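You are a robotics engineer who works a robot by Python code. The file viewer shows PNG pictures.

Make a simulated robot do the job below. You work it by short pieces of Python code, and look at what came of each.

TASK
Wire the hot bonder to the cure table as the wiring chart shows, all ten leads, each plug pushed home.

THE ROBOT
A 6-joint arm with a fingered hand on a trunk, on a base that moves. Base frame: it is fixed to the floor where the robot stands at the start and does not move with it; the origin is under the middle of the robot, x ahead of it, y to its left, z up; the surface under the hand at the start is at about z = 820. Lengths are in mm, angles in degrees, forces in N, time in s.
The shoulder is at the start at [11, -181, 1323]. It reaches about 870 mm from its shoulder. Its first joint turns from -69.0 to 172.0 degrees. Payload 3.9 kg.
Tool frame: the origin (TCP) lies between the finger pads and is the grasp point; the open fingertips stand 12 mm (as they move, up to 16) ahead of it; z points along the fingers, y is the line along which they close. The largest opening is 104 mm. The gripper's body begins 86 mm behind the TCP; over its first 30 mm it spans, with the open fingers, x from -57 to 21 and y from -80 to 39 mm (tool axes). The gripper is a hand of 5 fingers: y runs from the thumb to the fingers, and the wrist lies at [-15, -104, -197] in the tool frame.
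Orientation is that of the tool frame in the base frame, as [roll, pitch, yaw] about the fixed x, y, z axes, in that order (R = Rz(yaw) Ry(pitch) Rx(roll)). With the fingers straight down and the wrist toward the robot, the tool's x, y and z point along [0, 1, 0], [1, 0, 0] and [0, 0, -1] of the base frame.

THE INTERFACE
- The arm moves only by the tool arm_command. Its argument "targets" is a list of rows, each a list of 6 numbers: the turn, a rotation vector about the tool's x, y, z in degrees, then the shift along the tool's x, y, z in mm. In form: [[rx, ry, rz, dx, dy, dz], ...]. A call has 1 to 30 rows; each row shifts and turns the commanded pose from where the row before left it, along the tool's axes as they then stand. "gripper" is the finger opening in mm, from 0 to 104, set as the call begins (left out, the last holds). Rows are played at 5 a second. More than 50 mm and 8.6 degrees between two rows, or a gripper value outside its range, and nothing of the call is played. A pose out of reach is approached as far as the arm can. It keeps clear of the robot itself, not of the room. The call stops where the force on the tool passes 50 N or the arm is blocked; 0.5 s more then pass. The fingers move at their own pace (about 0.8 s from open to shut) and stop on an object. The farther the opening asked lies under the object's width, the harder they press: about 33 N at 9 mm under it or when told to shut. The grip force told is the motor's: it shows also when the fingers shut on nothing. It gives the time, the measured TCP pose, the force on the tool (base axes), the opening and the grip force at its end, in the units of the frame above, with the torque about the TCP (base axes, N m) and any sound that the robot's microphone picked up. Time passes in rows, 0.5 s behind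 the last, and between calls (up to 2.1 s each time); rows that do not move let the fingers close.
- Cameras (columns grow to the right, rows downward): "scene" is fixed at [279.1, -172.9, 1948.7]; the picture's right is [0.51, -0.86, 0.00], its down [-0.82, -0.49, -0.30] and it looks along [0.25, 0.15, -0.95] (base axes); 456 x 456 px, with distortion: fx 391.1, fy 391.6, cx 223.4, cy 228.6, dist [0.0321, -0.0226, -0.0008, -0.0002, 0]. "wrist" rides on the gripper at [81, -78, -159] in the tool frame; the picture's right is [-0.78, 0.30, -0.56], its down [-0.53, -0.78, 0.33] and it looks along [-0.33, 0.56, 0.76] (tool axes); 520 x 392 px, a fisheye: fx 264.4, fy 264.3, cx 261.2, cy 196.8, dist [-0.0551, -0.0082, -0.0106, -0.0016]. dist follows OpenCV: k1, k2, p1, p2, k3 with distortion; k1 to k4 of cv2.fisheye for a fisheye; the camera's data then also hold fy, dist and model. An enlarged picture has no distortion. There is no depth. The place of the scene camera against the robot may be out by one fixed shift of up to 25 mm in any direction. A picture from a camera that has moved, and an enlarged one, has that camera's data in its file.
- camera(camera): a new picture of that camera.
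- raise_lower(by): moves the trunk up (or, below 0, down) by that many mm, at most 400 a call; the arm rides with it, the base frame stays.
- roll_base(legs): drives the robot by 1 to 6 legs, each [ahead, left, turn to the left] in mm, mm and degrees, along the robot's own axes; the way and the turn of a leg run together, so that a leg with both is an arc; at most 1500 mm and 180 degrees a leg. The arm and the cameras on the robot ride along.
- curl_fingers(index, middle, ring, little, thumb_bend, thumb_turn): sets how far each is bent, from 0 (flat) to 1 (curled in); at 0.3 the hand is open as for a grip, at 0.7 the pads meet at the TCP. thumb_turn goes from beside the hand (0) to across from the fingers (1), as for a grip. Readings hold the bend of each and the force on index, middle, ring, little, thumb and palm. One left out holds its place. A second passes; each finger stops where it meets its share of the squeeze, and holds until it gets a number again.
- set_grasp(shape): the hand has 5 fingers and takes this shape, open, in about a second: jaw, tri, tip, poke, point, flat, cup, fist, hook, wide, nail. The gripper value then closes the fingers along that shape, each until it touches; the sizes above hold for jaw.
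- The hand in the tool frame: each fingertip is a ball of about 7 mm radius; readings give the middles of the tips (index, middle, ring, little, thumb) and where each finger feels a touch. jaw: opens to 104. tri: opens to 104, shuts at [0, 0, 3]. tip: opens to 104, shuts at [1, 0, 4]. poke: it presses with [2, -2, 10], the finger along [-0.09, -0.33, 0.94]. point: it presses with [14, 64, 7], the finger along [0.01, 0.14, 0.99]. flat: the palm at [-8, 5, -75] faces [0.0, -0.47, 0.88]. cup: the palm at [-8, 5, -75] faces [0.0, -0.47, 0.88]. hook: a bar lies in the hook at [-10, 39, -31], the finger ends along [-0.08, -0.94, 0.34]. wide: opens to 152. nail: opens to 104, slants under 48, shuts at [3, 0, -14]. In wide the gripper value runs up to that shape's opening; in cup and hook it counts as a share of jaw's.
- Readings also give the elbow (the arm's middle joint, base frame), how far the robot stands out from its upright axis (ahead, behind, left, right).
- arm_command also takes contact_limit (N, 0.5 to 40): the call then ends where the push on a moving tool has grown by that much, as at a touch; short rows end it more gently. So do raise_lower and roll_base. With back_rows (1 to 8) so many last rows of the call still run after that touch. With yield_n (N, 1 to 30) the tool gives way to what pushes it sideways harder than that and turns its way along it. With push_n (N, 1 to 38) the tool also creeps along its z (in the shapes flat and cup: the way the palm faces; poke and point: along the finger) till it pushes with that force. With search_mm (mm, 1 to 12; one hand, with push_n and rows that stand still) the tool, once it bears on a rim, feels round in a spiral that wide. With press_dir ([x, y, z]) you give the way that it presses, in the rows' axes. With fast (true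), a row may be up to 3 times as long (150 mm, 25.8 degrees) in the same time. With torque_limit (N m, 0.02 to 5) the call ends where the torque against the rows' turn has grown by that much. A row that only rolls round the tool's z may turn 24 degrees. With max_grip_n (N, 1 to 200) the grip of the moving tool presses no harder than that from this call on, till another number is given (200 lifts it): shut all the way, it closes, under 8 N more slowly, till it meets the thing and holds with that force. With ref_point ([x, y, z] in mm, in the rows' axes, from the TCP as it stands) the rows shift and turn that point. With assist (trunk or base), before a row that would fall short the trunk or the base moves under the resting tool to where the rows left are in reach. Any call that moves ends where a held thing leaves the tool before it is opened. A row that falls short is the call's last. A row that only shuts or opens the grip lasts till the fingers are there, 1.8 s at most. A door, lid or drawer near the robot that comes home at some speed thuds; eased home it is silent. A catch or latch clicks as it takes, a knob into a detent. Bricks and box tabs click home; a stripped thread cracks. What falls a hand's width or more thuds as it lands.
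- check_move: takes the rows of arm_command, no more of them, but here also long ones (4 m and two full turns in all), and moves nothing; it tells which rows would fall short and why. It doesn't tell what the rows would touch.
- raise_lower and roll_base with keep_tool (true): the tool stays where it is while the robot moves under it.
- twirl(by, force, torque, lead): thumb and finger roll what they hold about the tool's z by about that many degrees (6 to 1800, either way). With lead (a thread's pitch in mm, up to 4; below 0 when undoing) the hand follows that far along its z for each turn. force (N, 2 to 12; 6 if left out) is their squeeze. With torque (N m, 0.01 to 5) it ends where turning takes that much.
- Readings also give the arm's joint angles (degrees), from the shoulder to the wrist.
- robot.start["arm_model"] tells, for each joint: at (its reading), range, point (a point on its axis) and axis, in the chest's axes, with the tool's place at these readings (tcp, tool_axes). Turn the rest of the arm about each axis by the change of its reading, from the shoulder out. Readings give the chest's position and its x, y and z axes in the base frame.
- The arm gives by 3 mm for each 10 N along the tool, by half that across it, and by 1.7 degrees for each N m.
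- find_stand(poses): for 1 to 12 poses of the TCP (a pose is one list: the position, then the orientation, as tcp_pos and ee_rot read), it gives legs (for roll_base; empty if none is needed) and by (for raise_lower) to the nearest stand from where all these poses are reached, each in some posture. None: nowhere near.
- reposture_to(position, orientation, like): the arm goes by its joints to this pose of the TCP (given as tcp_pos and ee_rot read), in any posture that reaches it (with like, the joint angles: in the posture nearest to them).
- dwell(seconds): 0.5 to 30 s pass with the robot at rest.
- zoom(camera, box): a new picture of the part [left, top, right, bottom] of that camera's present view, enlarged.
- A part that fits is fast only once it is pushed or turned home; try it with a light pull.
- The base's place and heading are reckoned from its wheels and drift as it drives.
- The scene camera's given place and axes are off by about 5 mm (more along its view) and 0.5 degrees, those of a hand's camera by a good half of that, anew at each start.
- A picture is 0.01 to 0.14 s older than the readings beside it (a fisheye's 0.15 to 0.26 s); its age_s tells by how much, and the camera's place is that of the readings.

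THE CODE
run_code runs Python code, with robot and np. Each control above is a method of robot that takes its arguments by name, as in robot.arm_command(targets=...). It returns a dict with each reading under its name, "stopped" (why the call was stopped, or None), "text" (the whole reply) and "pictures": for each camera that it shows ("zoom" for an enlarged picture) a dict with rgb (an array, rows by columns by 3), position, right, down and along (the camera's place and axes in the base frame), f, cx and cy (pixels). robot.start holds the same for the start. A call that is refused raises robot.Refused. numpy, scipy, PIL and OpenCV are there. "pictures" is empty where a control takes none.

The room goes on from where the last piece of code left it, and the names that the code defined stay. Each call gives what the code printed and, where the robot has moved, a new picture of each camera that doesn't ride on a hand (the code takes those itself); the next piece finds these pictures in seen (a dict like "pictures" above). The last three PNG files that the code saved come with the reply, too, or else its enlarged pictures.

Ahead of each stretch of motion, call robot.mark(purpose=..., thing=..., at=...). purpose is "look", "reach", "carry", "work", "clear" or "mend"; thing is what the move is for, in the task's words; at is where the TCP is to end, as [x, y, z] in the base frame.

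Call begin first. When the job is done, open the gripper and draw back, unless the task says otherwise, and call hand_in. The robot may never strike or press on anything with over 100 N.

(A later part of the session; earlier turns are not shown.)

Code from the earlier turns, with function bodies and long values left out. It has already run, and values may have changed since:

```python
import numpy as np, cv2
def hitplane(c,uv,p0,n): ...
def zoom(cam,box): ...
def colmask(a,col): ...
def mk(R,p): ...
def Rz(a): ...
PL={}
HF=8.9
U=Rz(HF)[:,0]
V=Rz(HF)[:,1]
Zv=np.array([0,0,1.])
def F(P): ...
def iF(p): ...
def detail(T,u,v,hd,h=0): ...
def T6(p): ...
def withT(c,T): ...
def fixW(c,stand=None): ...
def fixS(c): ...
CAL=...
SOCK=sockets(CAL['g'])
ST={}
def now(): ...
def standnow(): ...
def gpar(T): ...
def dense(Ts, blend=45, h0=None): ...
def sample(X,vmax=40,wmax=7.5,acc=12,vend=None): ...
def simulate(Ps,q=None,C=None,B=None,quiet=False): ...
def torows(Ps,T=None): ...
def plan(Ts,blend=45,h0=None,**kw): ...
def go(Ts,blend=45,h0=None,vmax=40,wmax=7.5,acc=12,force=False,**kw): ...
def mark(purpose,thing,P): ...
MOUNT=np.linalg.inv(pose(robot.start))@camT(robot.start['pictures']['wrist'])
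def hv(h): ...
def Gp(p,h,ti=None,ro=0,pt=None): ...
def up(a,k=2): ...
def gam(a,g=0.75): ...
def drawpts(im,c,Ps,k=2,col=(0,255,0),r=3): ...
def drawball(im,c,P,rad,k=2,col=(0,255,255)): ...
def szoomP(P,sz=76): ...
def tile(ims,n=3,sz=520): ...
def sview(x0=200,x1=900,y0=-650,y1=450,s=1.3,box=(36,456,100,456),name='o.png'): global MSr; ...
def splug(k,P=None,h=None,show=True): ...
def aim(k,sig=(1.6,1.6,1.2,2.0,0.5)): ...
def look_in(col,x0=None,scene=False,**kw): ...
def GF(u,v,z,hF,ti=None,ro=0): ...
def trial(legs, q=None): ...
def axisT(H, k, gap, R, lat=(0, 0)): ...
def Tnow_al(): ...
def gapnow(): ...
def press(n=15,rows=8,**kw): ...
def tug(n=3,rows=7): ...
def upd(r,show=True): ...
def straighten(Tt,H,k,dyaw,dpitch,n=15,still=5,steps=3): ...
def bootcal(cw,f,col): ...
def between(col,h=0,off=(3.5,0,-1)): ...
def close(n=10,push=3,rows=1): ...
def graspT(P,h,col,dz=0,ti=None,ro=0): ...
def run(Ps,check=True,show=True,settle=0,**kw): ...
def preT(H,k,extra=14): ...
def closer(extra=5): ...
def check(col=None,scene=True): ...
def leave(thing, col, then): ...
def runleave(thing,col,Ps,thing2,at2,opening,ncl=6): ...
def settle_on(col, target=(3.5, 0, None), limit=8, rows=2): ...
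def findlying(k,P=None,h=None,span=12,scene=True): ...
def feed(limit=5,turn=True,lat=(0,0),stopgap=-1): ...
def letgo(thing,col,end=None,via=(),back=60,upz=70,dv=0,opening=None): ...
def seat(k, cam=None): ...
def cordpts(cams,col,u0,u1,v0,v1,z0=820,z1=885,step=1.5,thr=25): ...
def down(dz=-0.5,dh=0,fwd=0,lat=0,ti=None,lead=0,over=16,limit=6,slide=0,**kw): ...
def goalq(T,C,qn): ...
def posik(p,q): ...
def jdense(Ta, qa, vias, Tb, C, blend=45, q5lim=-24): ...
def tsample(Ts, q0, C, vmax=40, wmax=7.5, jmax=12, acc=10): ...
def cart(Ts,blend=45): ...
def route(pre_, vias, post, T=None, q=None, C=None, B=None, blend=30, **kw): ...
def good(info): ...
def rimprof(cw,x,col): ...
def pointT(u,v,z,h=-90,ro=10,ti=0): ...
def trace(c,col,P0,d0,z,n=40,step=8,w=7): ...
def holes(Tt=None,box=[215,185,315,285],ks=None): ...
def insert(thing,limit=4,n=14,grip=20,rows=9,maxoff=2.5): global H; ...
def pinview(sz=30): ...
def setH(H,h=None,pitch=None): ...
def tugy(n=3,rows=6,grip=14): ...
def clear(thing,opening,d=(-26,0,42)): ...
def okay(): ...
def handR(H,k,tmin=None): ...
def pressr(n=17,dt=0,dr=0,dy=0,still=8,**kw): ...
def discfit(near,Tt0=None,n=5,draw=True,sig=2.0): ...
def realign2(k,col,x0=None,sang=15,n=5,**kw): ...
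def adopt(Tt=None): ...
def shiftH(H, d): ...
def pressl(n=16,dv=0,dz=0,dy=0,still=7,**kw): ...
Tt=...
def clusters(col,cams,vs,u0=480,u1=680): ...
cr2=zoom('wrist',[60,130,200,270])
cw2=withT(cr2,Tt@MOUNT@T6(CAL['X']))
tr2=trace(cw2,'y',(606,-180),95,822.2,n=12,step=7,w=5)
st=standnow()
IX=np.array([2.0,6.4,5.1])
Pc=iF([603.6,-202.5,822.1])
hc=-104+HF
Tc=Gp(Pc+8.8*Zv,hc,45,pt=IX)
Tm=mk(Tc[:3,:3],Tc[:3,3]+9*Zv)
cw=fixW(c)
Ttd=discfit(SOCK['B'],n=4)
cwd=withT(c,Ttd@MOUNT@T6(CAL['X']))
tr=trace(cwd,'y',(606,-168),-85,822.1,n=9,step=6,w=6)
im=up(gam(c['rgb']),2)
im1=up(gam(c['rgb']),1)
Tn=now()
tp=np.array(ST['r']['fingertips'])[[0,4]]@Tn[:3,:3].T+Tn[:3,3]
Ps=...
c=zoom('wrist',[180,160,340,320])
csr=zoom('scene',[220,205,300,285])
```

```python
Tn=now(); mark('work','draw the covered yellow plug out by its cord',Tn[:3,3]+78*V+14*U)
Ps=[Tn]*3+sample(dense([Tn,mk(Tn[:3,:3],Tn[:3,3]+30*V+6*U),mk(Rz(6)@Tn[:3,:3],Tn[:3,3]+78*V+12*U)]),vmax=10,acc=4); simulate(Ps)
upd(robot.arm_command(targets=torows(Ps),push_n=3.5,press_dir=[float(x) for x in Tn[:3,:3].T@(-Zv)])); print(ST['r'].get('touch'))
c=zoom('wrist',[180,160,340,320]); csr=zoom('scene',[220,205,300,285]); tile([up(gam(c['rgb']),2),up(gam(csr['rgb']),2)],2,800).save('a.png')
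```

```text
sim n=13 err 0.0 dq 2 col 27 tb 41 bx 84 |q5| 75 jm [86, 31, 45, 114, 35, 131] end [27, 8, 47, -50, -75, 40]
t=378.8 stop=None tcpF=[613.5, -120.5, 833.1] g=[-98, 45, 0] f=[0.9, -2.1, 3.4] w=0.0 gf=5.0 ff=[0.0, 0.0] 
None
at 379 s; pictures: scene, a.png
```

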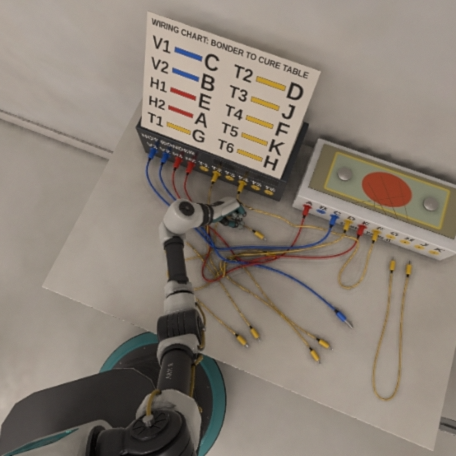

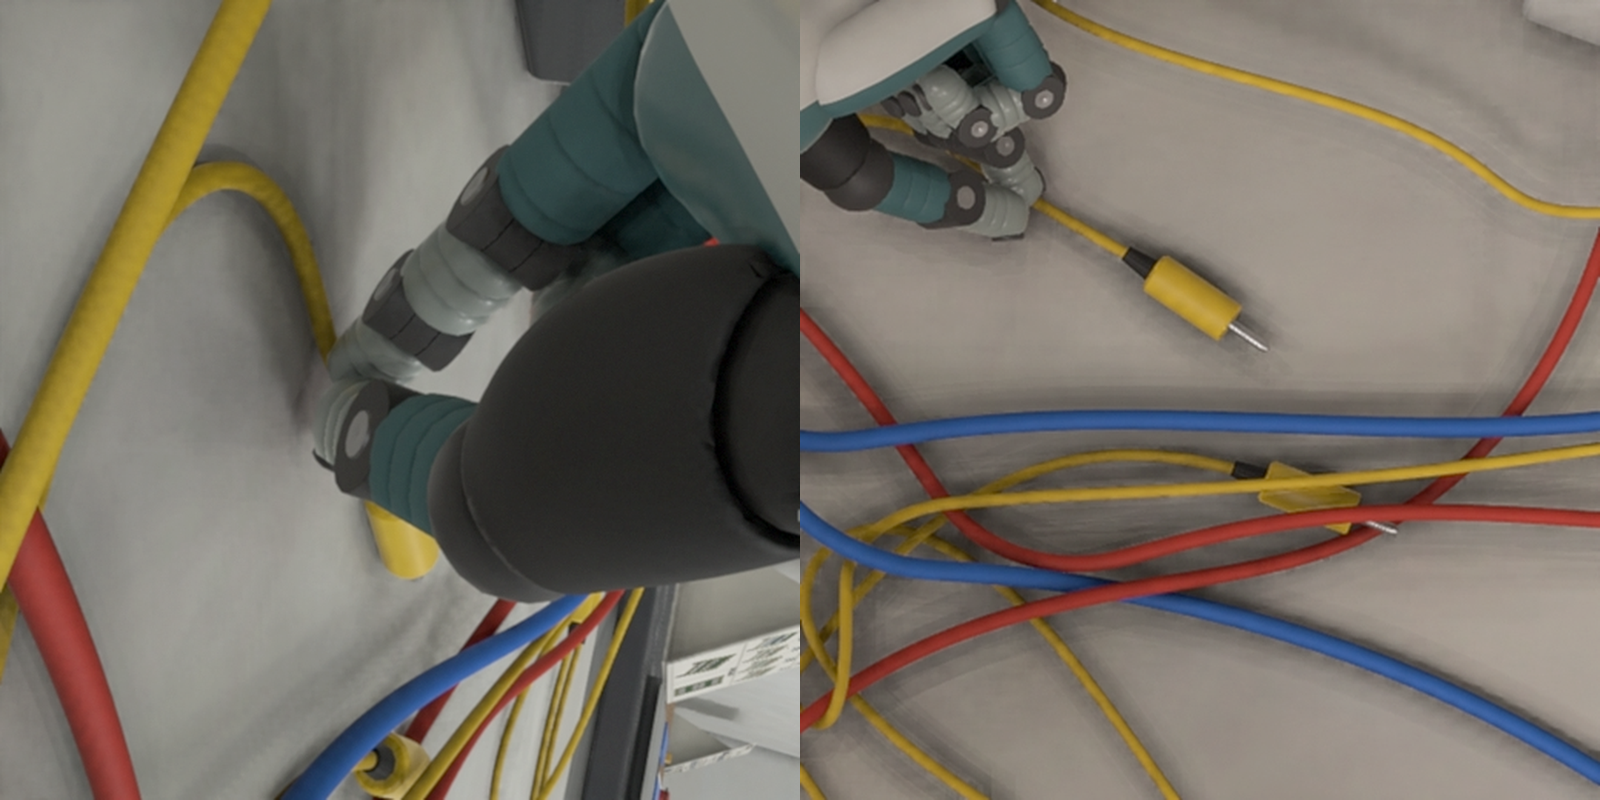

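```python
im0=splug('y4a',iF([606,-182,826.6]),-103+HF); P,h=PL['y4a']; Tn=now()
Th=graspT(P-10*hv(h),h,'y',24,47); mark('reach','plug of the yellow lead for T1',graspT(P,h,'y')[:3,3])
go([mk(Tn[:3,:3],Tn[:3,3]+18*Zv-4*V),Th],settle=2,gripper=23,blend=15,vmax=24,acc=8)
im0=splug('y4a'); im=aim('y4a',sig=(3,3,1.2,2,0.5)); c=robot.camera(camera='wrist')['pictures']['wrist']; tile([im0,im,up(gam(c['rgb']),2)],3,620).save('a.png')
```

```text
y4a F [ 602.9 -184.   826.6] hF -103.6 inl 111 120 moved 204.4
sim n=6 err 0.0 dq 3 col 24 tb 38 bx 85 |q5| 76 jm [90, 31, 46, 114, 33, 132] end [24, 13, 53, -46, -82, 38]
t=380.7 stop=None tcpF=[606.3, -167.7, 853.2] g=[-104, 47, 0] f=[0.5, -0.1, -0.3] w=23.6 gf=0.0 ff=[0.0, 0.1] [('mean force', [0.1, 0.1, 0.3])]
Traceback (most recent call last):
  File "code206", line 4, in <module>
    im0=splug('y4a'); im=aim('y4a',sig=(3,3,1.2,2,0.5)); c=robot.camera(camera='wrist')['pictures']['wrist']; tile([im0,im,up(gam(c['rgb']),2)],3,620).save('a.png')
  File "code43", line 11, in splug
    c=fixS(szoomP(P0)); cc,an,sz,_,_=plugfit([c],P0,col,z)
                                     ~~~~~~~^^^^^^^^^^^^^^
  File "code10", line 14, in plugfit
    best=min(range(1,nl+1),key=lambda i:np.linalg.norm(P[lab==i].mean(0)[:2]-P0[:2]))
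ValueError: min() iterable argument is empty
at 381 s; pictures: scene, 1650_zoom.png, 1653_zoom.png
```

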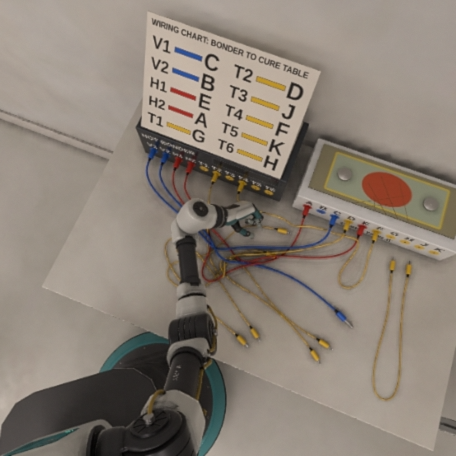

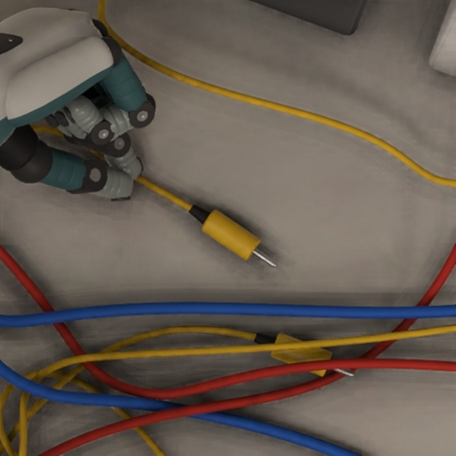

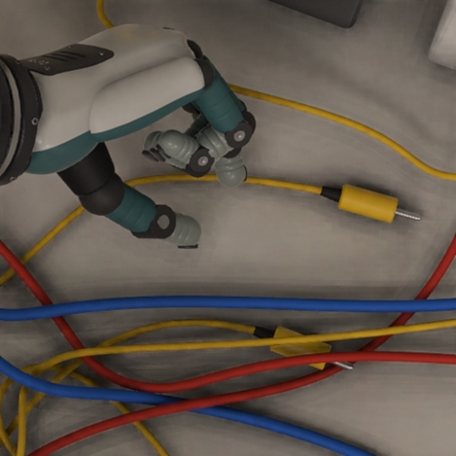

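```python
cS=fixS(szoomP(iF([630,-235,827]))); m=colmask(cS['rgb'],'y').astype(np.uint8); m=cv2.morphologyEx(m,cv2.MORPH_OPEN,np.ones((15,15),np.uint8)); n_,lab,stt,cen=cv2.connectedComponentsWithStats(m)
for c_ in cen[1:]: print(F(hitplane(cS,c_,np.array([0,0,826.6]),Zv)).round(1))
im0=splug('y4a',iF([640,-240,826.6]),-82+HF); P,h=PL['y4a']
cw=fixW(zoom('wrist',[200,200,330,330])); clusters('y',[cw,cS],range(-270,-190,20),620,690)
print(detail(graspT(P,h,'y',0,51),*standnow()))
tile([im0,up(gam(cw['rgb']),2)],2,750).save('a.png')
```

```text
[ 641.  -244.1  826.6]
[ 560.  -235.6  826.6]
y4a F [ 641.1 -243.9  826.6] hF -84.6 inl 120 120 moved 71.1
y -270 [([661, 851], 11)]
y -250 [([663, 854], 5), ([640, 819], 8)]
y -230 [([642, 821], 19)]
y -210 [([637, 824], 44)]
m 1 q [13, 21, 58, -43, -62, 31] col 74 tb 17 bx 76
at 381 s; pictures: a.png
```

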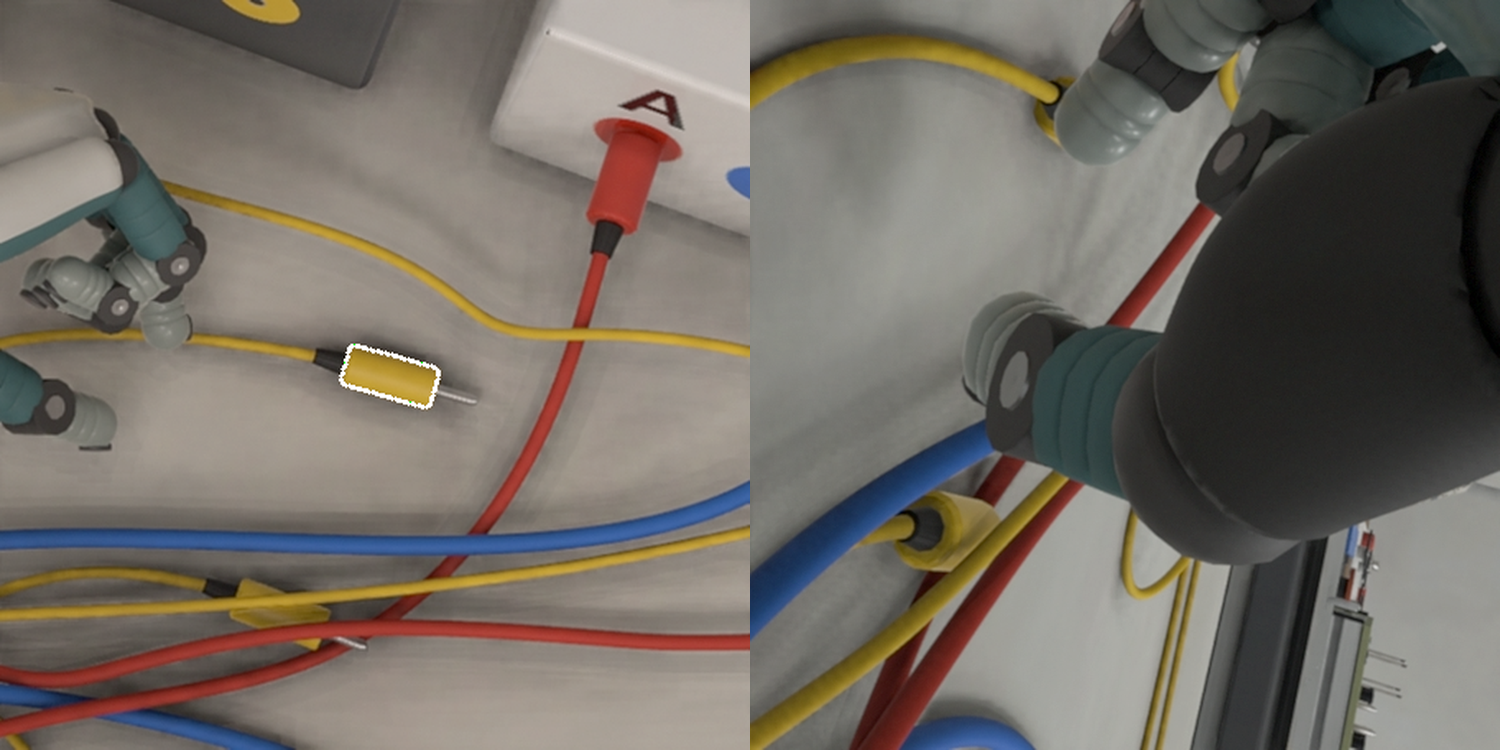

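```python
Tb=graspT(P-32*hv(h),h,'y',9,50)
go([GF(612,-180,842,-95,49),Tb],settle=2,blend=15,vmax=18,acc=7)
im=findlying('y4a',span=4); c=robot.camera(camera='wrist')['pictures']['wrist']; tile([im,up(gam(c['rgb']),2),up(gam(szoomP(P)['rgb']))],3,620).save('a.png')
```

```text
sim n=6 err 0.0 dq 5 col 37 tb 29 bx 78 |q5| 64 jm [81, 35, 52, 117, 33, 134] end [15, 18, 59, -44, -64, 29]
t=382.3 stop=None tcpF=[635.1, -205.8, 835.9] g=[-85, 50, 0] f=[0.5, 0.9, 0.4] w=23.6 gf=0.0 ff=[0.0, 0.0] [('mean force', [-0.3, 0.2, -0.3])]
y4a F [ 642.5 -243.8  826.6] hF -84.4 56 56 [1.4 1.8 0.6 1.1]
at 382 s; pictures: scene, a.png
```

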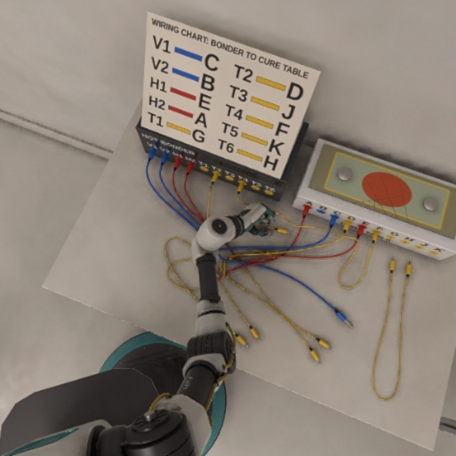

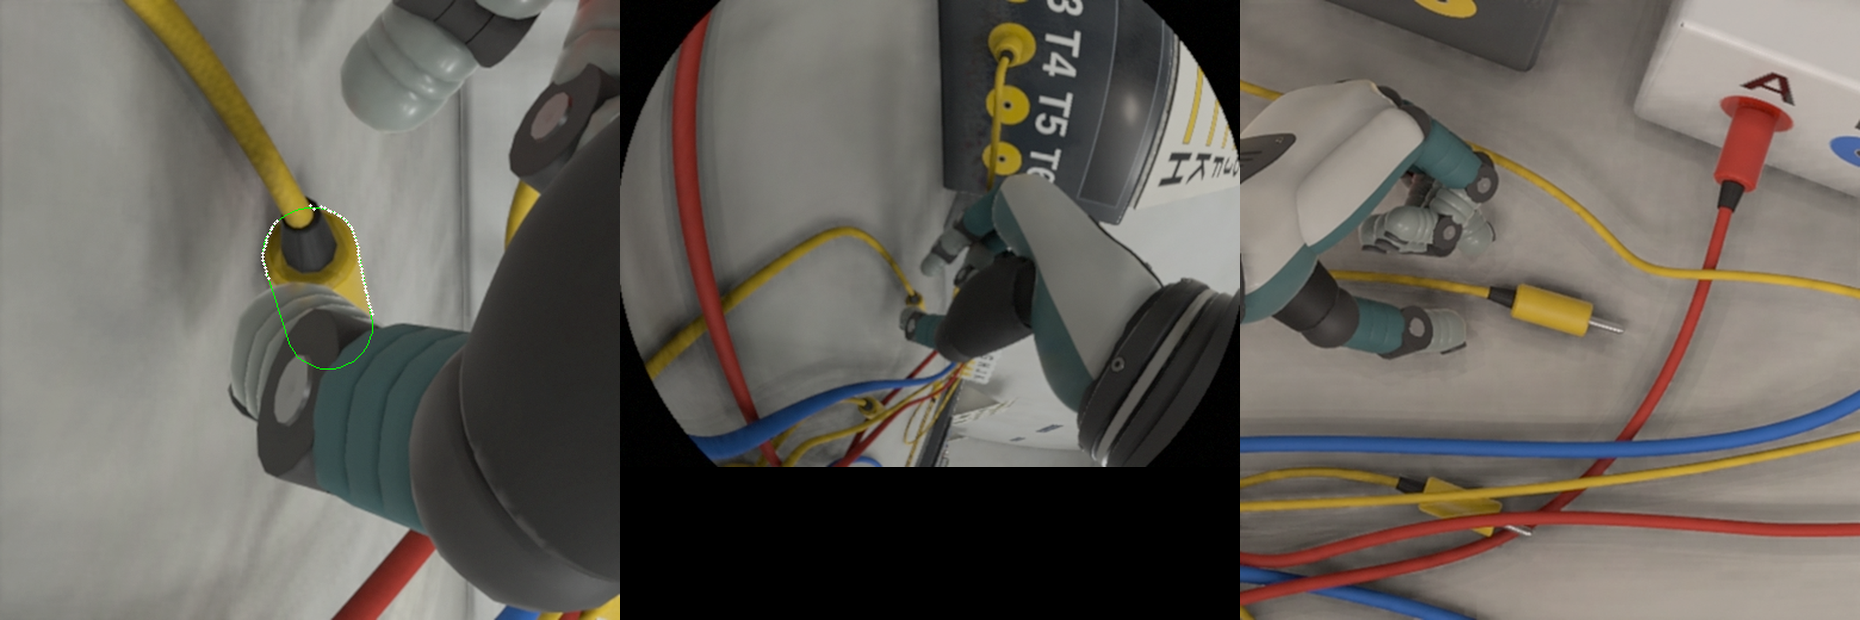

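```python
import inspect
names=[n for n,v in globals().items() if inspect.isfunction(v)]
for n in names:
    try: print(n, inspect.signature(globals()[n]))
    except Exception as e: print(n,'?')
print(ST.keys())
```

```text
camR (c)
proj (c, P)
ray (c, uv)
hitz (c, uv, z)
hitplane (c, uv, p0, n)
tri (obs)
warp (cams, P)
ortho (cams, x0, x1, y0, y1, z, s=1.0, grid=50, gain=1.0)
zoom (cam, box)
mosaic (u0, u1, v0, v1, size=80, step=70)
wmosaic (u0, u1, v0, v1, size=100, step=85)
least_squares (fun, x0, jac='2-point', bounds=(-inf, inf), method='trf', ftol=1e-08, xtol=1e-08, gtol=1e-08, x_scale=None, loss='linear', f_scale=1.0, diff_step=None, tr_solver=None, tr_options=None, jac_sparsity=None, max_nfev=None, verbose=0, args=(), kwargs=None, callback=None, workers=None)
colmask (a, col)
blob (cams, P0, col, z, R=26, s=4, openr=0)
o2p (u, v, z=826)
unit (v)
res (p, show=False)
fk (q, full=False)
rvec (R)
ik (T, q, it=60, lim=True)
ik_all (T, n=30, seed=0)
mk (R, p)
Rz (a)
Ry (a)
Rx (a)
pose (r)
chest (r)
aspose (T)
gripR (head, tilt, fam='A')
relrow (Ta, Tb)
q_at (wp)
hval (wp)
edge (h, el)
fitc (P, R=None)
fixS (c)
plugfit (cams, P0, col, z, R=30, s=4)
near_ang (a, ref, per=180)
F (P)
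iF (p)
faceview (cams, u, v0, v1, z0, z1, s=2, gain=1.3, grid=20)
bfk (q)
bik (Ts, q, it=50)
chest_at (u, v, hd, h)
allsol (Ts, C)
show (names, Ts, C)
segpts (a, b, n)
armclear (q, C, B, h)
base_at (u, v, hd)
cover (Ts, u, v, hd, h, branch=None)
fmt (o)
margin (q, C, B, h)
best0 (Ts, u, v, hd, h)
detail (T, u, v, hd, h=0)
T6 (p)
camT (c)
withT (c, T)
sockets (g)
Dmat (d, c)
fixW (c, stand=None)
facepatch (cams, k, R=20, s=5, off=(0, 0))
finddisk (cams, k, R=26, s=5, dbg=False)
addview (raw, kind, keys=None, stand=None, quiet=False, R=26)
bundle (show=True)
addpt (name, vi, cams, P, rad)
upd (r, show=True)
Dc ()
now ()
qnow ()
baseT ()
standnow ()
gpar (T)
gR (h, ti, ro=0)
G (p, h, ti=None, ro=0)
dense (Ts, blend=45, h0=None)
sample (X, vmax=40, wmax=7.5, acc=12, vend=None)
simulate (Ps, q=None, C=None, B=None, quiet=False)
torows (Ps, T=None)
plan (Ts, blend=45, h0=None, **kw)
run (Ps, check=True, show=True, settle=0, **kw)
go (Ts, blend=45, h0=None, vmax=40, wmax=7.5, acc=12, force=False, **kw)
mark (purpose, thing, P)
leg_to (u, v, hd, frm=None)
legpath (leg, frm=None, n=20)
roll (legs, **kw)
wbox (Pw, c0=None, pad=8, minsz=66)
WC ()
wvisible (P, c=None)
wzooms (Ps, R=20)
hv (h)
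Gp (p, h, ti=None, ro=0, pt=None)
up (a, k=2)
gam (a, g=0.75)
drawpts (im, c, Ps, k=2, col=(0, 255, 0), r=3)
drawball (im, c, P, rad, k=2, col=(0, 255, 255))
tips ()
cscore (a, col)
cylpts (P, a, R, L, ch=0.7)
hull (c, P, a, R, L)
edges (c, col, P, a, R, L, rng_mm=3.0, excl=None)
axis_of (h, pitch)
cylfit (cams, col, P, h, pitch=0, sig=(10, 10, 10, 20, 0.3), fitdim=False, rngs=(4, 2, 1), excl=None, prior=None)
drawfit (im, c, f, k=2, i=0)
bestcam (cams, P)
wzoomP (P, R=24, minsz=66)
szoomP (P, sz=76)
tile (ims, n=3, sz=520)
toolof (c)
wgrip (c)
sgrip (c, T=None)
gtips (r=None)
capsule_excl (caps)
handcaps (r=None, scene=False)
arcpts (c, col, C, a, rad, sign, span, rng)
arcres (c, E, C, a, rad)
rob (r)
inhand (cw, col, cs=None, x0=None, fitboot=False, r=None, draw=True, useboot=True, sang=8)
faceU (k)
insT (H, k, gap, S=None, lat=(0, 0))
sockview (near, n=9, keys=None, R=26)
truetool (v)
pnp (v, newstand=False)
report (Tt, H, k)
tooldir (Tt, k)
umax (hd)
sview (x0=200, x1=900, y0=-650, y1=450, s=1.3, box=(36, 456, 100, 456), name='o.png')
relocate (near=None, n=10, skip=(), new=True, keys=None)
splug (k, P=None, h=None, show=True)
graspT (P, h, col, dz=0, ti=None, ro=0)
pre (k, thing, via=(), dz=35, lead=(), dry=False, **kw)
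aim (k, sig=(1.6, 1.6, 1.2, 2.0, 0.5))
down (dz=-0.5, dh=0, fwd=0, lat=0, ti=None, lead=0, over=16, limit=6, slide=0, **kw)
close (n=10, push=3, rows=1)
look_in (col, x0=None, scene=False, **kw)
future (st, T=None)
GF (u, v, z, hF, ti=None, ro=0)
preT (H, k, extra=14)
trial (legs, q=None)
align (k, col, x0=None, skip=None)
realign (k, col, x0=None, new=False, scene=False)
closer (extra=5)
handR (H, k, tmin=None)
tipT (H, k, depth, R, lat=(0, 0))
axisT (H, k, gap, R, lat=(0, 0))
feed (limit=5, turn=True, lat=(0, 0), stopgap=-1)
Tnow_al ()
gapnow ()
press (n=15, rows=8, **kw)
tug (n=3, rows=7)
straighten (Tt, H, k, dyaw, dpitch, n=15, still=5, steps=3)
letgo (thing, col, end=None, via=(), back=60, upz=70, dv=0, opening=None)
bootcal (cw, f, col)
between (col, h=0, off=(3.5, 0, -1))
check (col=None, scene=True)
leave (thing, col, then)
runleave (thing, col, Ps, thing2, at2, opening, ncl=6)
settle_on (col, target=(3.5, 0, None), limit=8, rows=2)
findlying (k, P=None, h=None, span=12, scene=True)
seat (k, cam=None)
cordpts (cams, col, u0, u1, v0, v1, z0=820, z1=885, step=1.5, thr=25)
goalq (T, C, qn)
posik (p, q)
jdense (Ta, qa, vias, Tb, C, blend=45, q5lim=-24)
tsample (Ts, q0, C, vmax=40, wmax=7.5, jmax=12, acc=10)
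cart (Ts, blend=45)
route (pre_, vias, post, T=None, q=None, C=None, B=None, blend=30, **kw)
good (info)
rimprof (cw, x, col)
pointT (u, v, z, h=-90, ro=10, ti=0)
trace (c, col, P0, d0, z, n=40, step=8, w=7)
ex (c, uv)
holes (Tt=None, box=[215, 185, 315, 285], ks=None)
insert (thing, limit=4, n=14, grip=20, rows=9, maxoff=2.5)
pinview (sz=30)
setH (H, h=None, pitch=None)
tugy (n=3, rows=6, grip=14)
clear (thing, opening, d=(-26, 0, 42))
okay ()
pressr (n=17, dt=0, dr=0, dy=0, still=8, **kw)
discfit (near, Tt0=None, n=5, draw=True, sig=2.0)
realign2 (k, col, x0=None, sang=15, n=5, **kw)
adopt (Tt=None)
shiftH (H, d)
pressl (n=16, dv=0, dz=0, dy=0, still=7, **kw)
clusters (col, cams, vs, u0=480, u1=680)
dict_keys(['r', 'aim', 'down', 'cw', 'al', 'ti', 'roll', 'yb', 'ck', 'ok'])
at 382 s; pictures: none, as the robot has not moved
```

```python
c=robot.camera(camera='wrist')['pictures']['wrist']
from PIL import Image
Image.fromarray(up(gam(c['rgb']))).save('w.png')
sview()
print(ST['aim'] if not isinstance(ST['aim'],dict) else {k:v for k,v in ST['aim'].items() if k in('P','h','k','col')})
print(F(now()[:3,3]),gpar(now()))
```

```text
Traceback (most recent call last):
  File "code211", line 3, in <module>
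    Image.fromarray(up(gam(c['rgb']))).save('w.png')
    ~~~~~~~~~~~~~~~^^^^^^^^^^^^^^^^^^^
TypeError: a bytes-like object is required, not 'Image'
at 382 s; pictures: none, as the robot has not moved
```

```python
c=robot.camera(camera='wrist')['pictures']['wrist']
up(gam(c['rgb'])).save('w.png')
sview()
k_,f_,Tt_,c_=ST['aim']; print(k_,F(f_['P']),f_['h']-HF)
print(F(now()[:3,3]),gpar(now()))
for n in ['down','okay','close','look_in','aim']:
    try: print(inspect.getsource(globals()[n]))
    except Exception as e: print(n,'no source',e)
```

```text
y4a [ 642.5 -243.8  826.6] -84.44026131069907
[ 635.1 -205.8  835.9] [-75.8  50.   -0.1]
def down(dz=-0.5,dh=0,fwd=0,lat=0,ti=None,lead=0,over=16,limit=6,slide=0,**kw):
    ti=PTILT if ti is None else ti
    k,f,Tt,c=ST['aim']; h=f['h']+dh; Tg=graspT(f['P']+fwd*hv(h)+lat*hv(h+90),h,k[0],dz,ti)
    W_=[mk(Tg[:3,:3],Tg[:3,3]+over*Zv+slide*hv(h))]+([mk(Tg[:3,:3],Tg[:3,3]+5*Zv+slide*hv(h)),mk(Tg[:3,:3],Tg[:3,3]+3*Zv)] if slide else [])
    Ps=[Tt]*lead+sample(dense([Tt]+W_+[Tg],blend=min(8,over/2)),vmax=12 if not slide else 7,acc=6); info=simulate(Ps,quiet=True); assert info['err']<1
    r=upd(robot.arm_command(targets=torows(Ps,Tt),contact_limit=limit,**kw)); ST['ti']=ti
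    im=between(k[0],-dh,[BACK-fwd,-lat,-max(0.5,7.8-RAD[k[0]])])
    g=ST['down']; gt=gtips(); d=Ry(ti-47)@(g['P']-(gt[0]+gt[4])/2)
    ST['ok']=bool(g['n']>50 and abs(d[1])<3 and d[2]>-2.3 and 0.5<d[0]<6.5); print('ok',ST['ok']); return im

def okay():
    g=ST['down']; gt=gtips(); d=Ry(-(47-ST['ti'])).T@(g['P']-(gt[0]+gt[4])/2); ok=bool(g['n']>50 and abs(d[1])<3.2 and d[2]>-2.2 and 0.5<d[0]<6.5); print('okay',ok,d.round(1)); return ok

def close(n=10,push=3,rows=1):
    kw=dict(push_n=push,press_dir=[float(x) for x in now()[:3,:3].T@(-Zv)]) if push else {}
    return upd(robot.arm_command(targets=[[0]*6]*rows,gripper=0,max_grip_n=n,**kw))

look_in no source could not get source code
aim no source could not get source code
at 382 s; pictures: w.png, o.png
```

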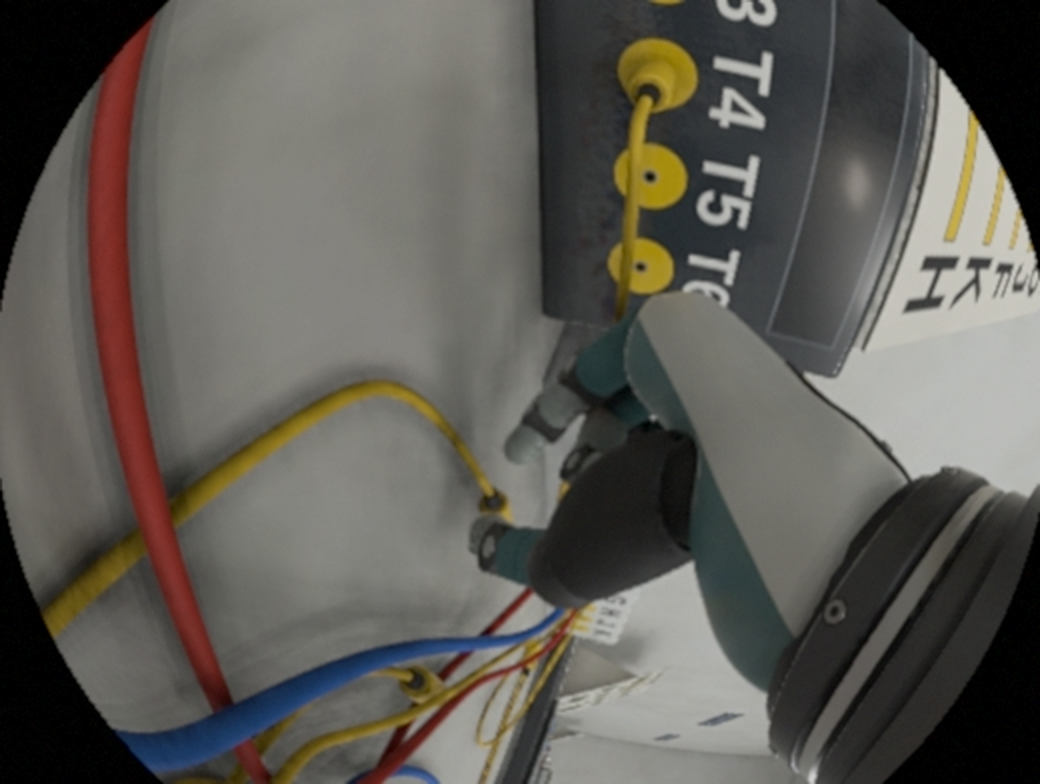

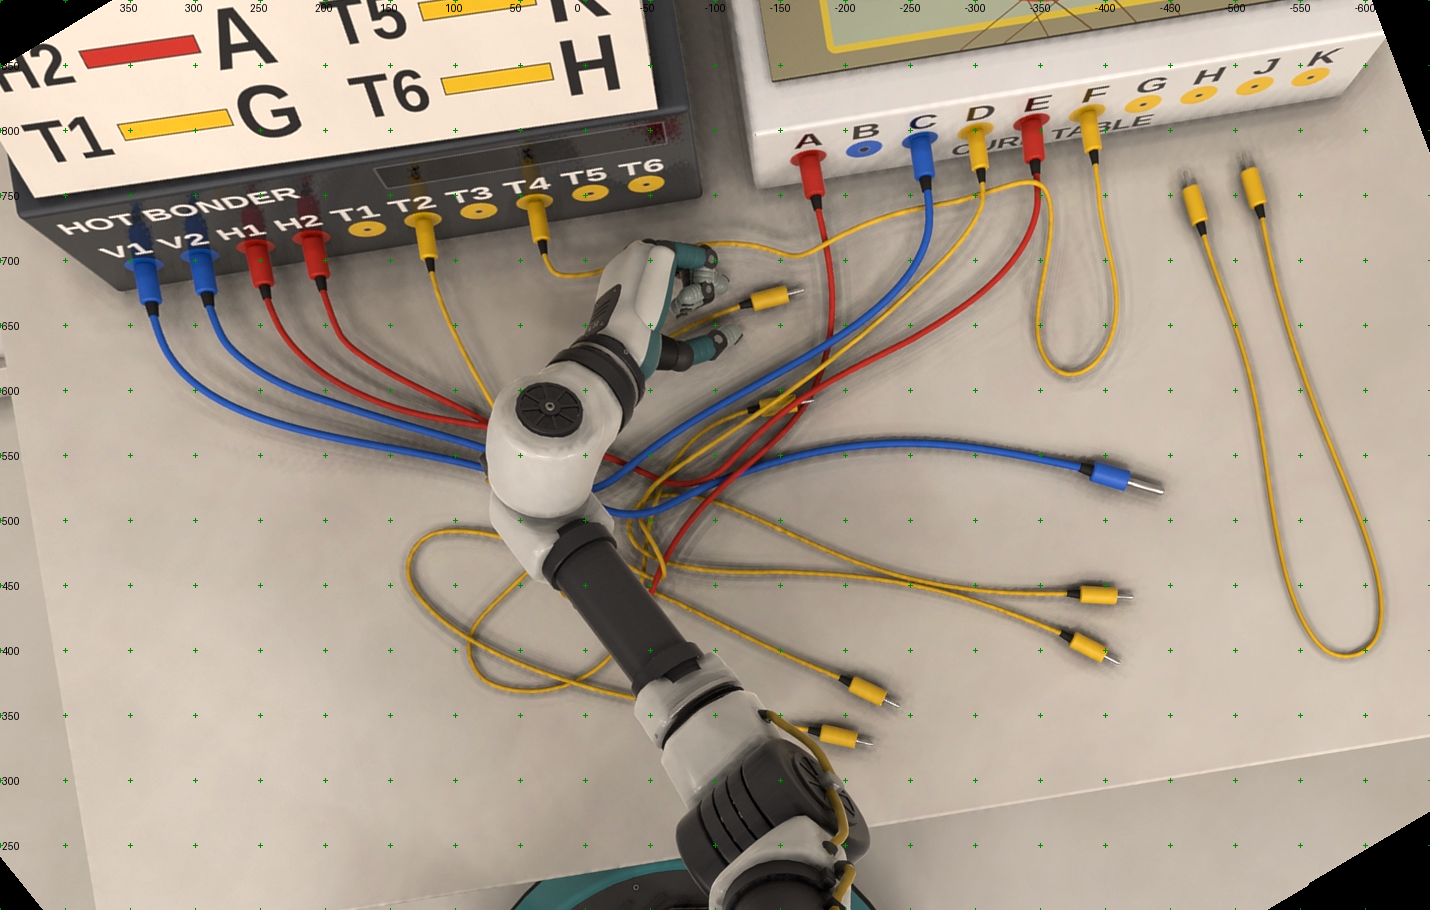

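```python
im=down(ti=51,dz=-1.5,slide=-18,over=6); okay()
tile([im if not isinstance(im,list) else im[0],up(gam(szoomP(ST['aim'][1]['P'])['rgb']))],2,700).save('a.png')
```

```text
t=384.1 stop=None tcpF=[642.2, -236.5, 829.9] g=[-84, 51, 0] f=[-0.4, 0.4, 4.2] w=23.4 gf=0.0 ff=[3.1, 1.4] 
plug from between the tips [3.2, -0.7, -1.7] h -0.5 inl 83 85 tips [[-2.7, 19.3, 0.9], [-3.7, -18.0, 2.5]] [[2.9, 19.9, 12.4], None, None, None, [1.7, -23.3, 11.0]]
ok True
okay True [ 3.2 -0.7 -1.7]
at 384 s; pictures: scene, a.png
```

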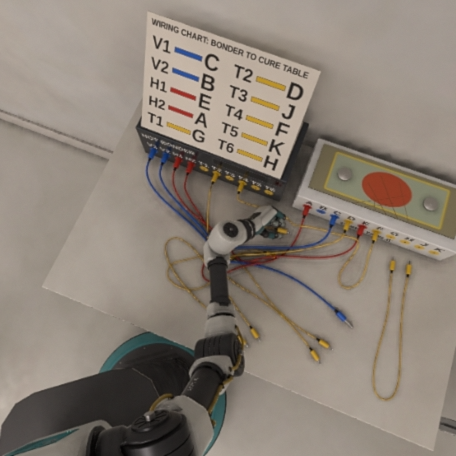

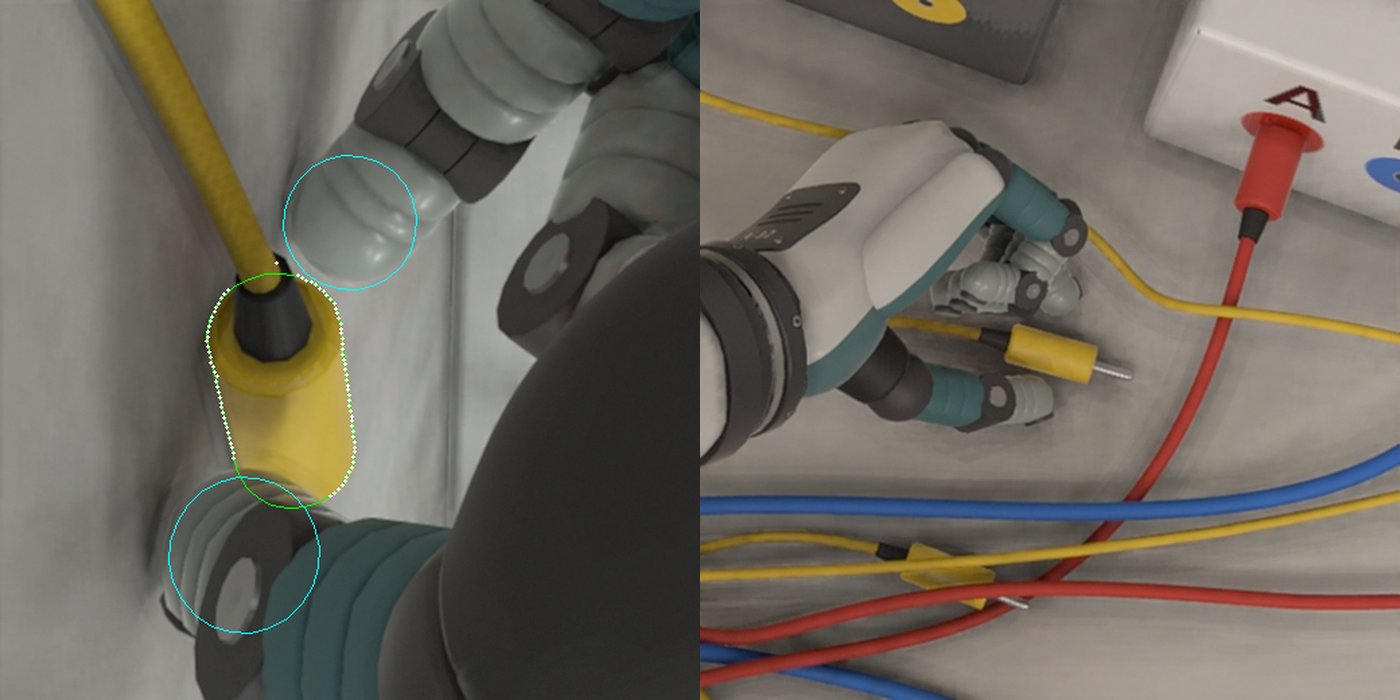

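```python
r=close(10,3.5,3); H=look_in('y')
tile([H['im'][0],up(gam(szoomP(ST['aim'][1]['P'])['rgb']))],2,700).save('a.png')
```

```text
t=385.3 stop=None tcpF=[643.3, -237.2, 831.0] g=[-84, 51, 1] f=[1.8, -0.5, 5.3] w=4.6 gf=9.8 ff=[9.1, 4.7] [('mean force', [0.9, 0.6, 4.5])]
in hand: P [5.48, -0.98, -4.75] h 0.4+-0.4 pitch -4.1+-0.3 front [19.44, -0.89, -5.76] grip 16.7 mid [2.9, -1.1, -2.8] inl 102/107 (w65 s0 b21 c21) off [0.0, -0.0, 0.0]
at 385 s; pictures: scene, a.png
```

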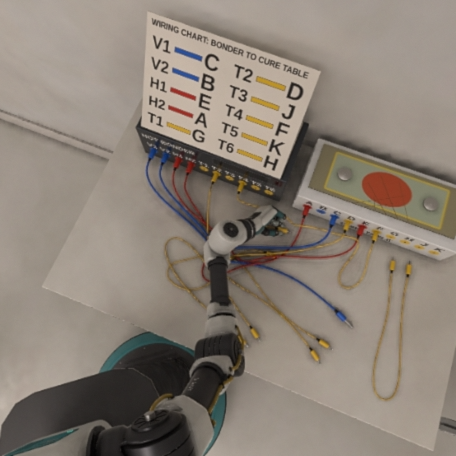

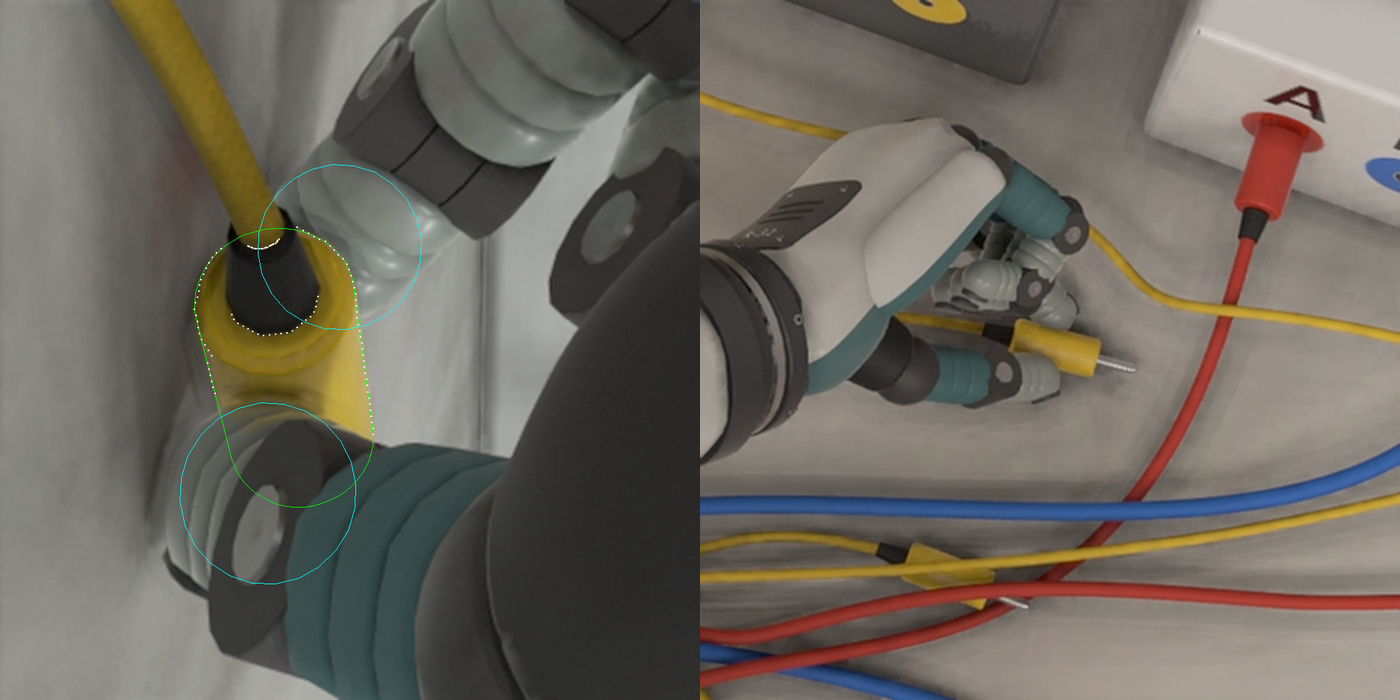

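```python
ST['roll']=0
Tp=preT(H,'T1',12); print(F(Tp[:3,3]),gpar(Tp))
Ts=[GF(628,-215,850,-83,51),GF(610,-160,888,-66,50),GF(622,-40,897,-26,48),GF(655,40,884,-4,46),Tp]
Ps,info=plan(Ts,blend=40,vmax=34,acc=8) if isinstance(plan(Ts,blend=40,vmax=34,acc=8),tuple) else (plan(Ts,blend=40,vmax=34,acc=8),None)
print(len(Ps),info)
```

```text
[681.   45.4 869.6] [ 9.8 51.1  0. ]
sim n=17 err 0.0 dq 11 col 45 tb 20 bx 74 |q5| 36 jm [68, 38, 50, 120, 50, 88] end [18, 17, 76, 34, -36, -84]
sim n=17 err 0.0 dq 11 col 45 tb 20 bx 74 |q5| 36 jm [68, 38, 50, 120, 50, 88] end [18, 17, 76, 34, -36, -84]
17 {'err': np.float64(0.048728673891091166), 'dq': np.float64(11.360308619828729), 'col': np.float64(44.62529263592576), 'tb': np.float64(19.51813974161712), 'bx': np.float64(73.74194383941335), 'jm': array([ 68. ,  38.3,  50.4, 120. ,  49.8,  87.9]), 'q5': np.float64(35.68116944975425), 'q': array([ 17.8,  17.4,  75.7,  33.9, -35.7, -84.1]), 'Q': array([[ 13.5,  20.7,  57.8, -44. , -61.3,  30.4],
       [ 13. ,  20.4,  59.1, -43.6, -61.9,  29.6],
       [ 12. ,  19.6,  63.1, -43.1, -64.1,  27.3],
       [  9.7,  18.7,  69.6, -42.3, -65.2,  23.1],
       [  6.5,  17.9,  77.6, -40.6, -63.8,  16.8],
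       [  4.1,  17.1,  84.1, -38.4, -61.5,  10.3],
       [  2.8,  16.4,  87.4, -35.8, -57.7,   4.4],
       [  2.2,  15.9,  89.4, -32.3, -53.4,  -1.9],
       [  2. ,  15.5,  91. , -27.5, -49.6,  -9.1],
       [  2.1,  15.3,  92.5, -21.4, -46.5, -17.3],
       [  2.6,  15.4,  93.6, -13.8, -44.3, -26.7],
       [  4.3,  15.5,  93.2,  -4.9, -42.7, -37. ],
       [  7.4,  15.7,  90.9,   5.2, -41.8, -48.4],
       [ 10.7,  15.9,  87.9,  14.6, -41.9, -58.9],
       [ 13.8,  16.2,  84.5,  22.2, -41.9, -67.7],
       [ 15.8,  16.7,  80.4,  27.8, -39.3, -75.5],
       [ 17.1,  17.1,  77.3,  31.7, -36.8, -81.1],
       [ 17.8,  17.4,  75.7,  33.9, -35.7, -84.1]])}
at 385 s; pictures: none, as the robot has not moved
```

```python
mark('carry','yellow lead plug to socket T1',Tp[:3,3]); r=run(Ps,settle=2)
H=realign2('T1','y',x0=H['x'][:5])
tile([H['im'][0],pinview(),holes()],3,620).save('a.png')
```

```text
t=389.3 stop=None tcpF=[680.1, 45.8, 869.5] g=[1, 51, 0] f=[0.2, -0.5, -0.9] w=2.3 gf=4.4 ff=[5.9, 6.1] [('mean force', [-0.1, -0.2, 0.1])]
discfit [('T1', 17), ('H2', 27), ('T2', 57), ('H1', 19), ('T3', 72)] inl 192 192 x [0.12, -0.92, 0.87, 0.12, 0.0, -0.07] tcp shift [-0.04, 1.6, -0.31]
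in hand: P [4.2, -2.2, -5.09] h 4.7+-0.4 pitch -6.6+-0.3 front [18.07, -1.05, -6.69] grip 15.6 mid [2.9, -2.0, -2.9] inl 102/109 (w67 s0 b21 c21) off [-0.0, 0.0, -0.0]
T1 shoulder [-25.69, 0.28, -1.67] tip [-13.76, 1.4, -2.29] yaw 5.3 pitch -3.0
at 390 s; pictures: scene, a.png
```

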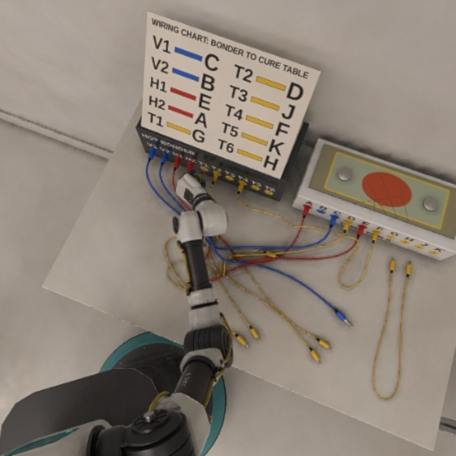

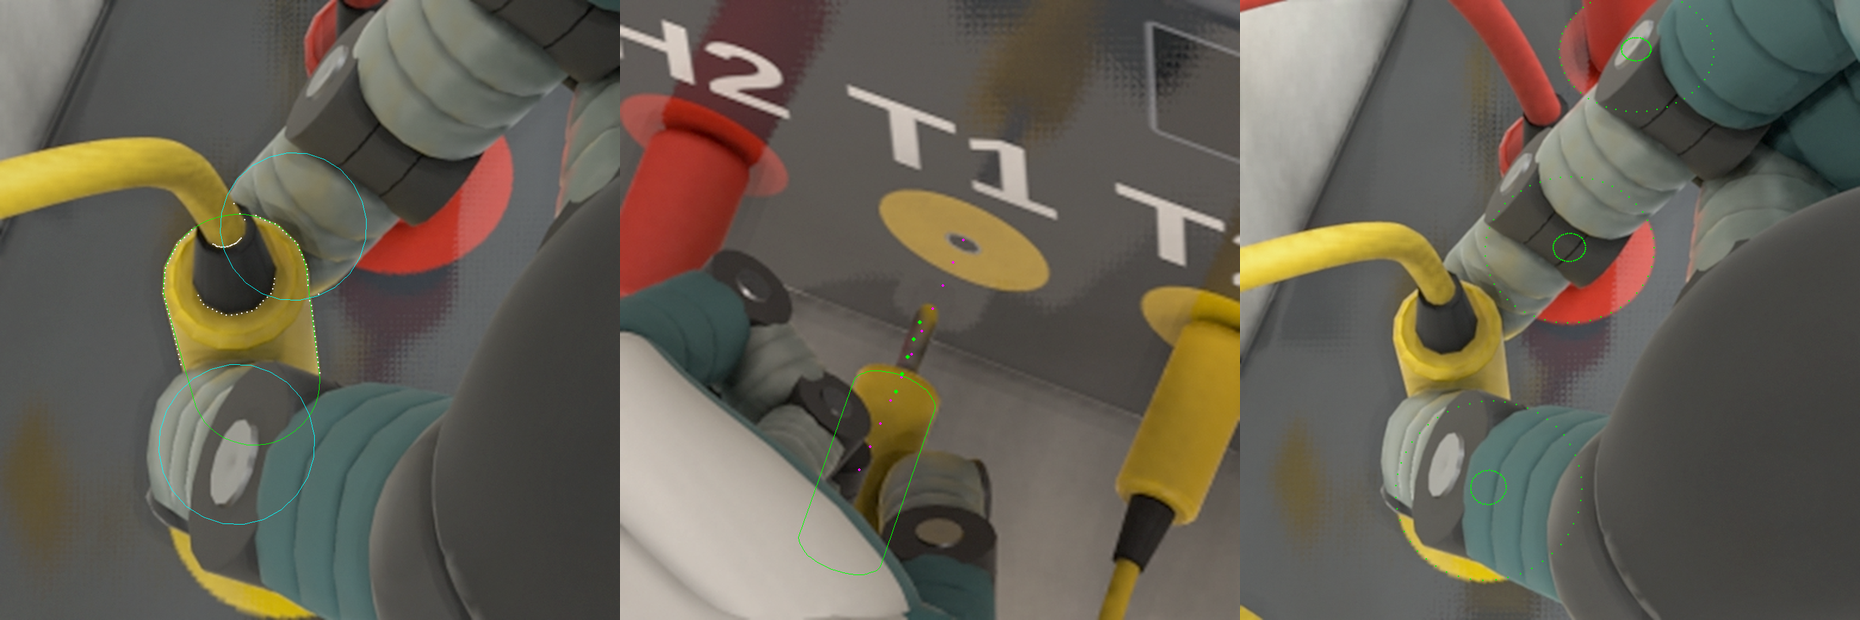

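```python
k,H,Tt,r0=ST['al']
mark('work','yellow plug into socket T1',axisT(H,k,0,handR(H,k))[:3,3]); closer(4.5)
H=realign2('T1','y',x0=H['x'][:5])
tile([H['im'][0],pinview(),holes()],3,620).save('a.png')
```

```text
t=390.8 stop=None tcpF=[690.9, 46.5, 868.2] g=[-3, 54, 0] f=[-0.3, -0.6, -0.9] w=2.2 gf=4.6 ff=[5.8, 6.1] [('mean force', [-0.1, 0.2, -0.4])]
discfit [('T1', 16), ('H2', 17), ('T2', 60), ('H1', 33), ('T3', 72)] inl 189 198 x [-1.5, 0.39, 0.29, 0.08, -0.0, -0.01] tcp shift [0.3, -0.37, -1.45]
in hand: P [4.1, -2.16, -4.75] h 5.2+-0.4 pitch -5.7+-0.4 front [17.98, -0.9, -6.13] grip 15.6 mid [2.6, -2.2, -3.7] inl 88/98 (w56 s0 b21 c21) off [0.0, 0.0, 0.0]
T1 shoulder [-15.94, -0.55, -1.0] tip [-3.95, -0.21, -0.85] yaw 1.6 pitch 0.7
at 396 s; pictures: scene, a.png
```

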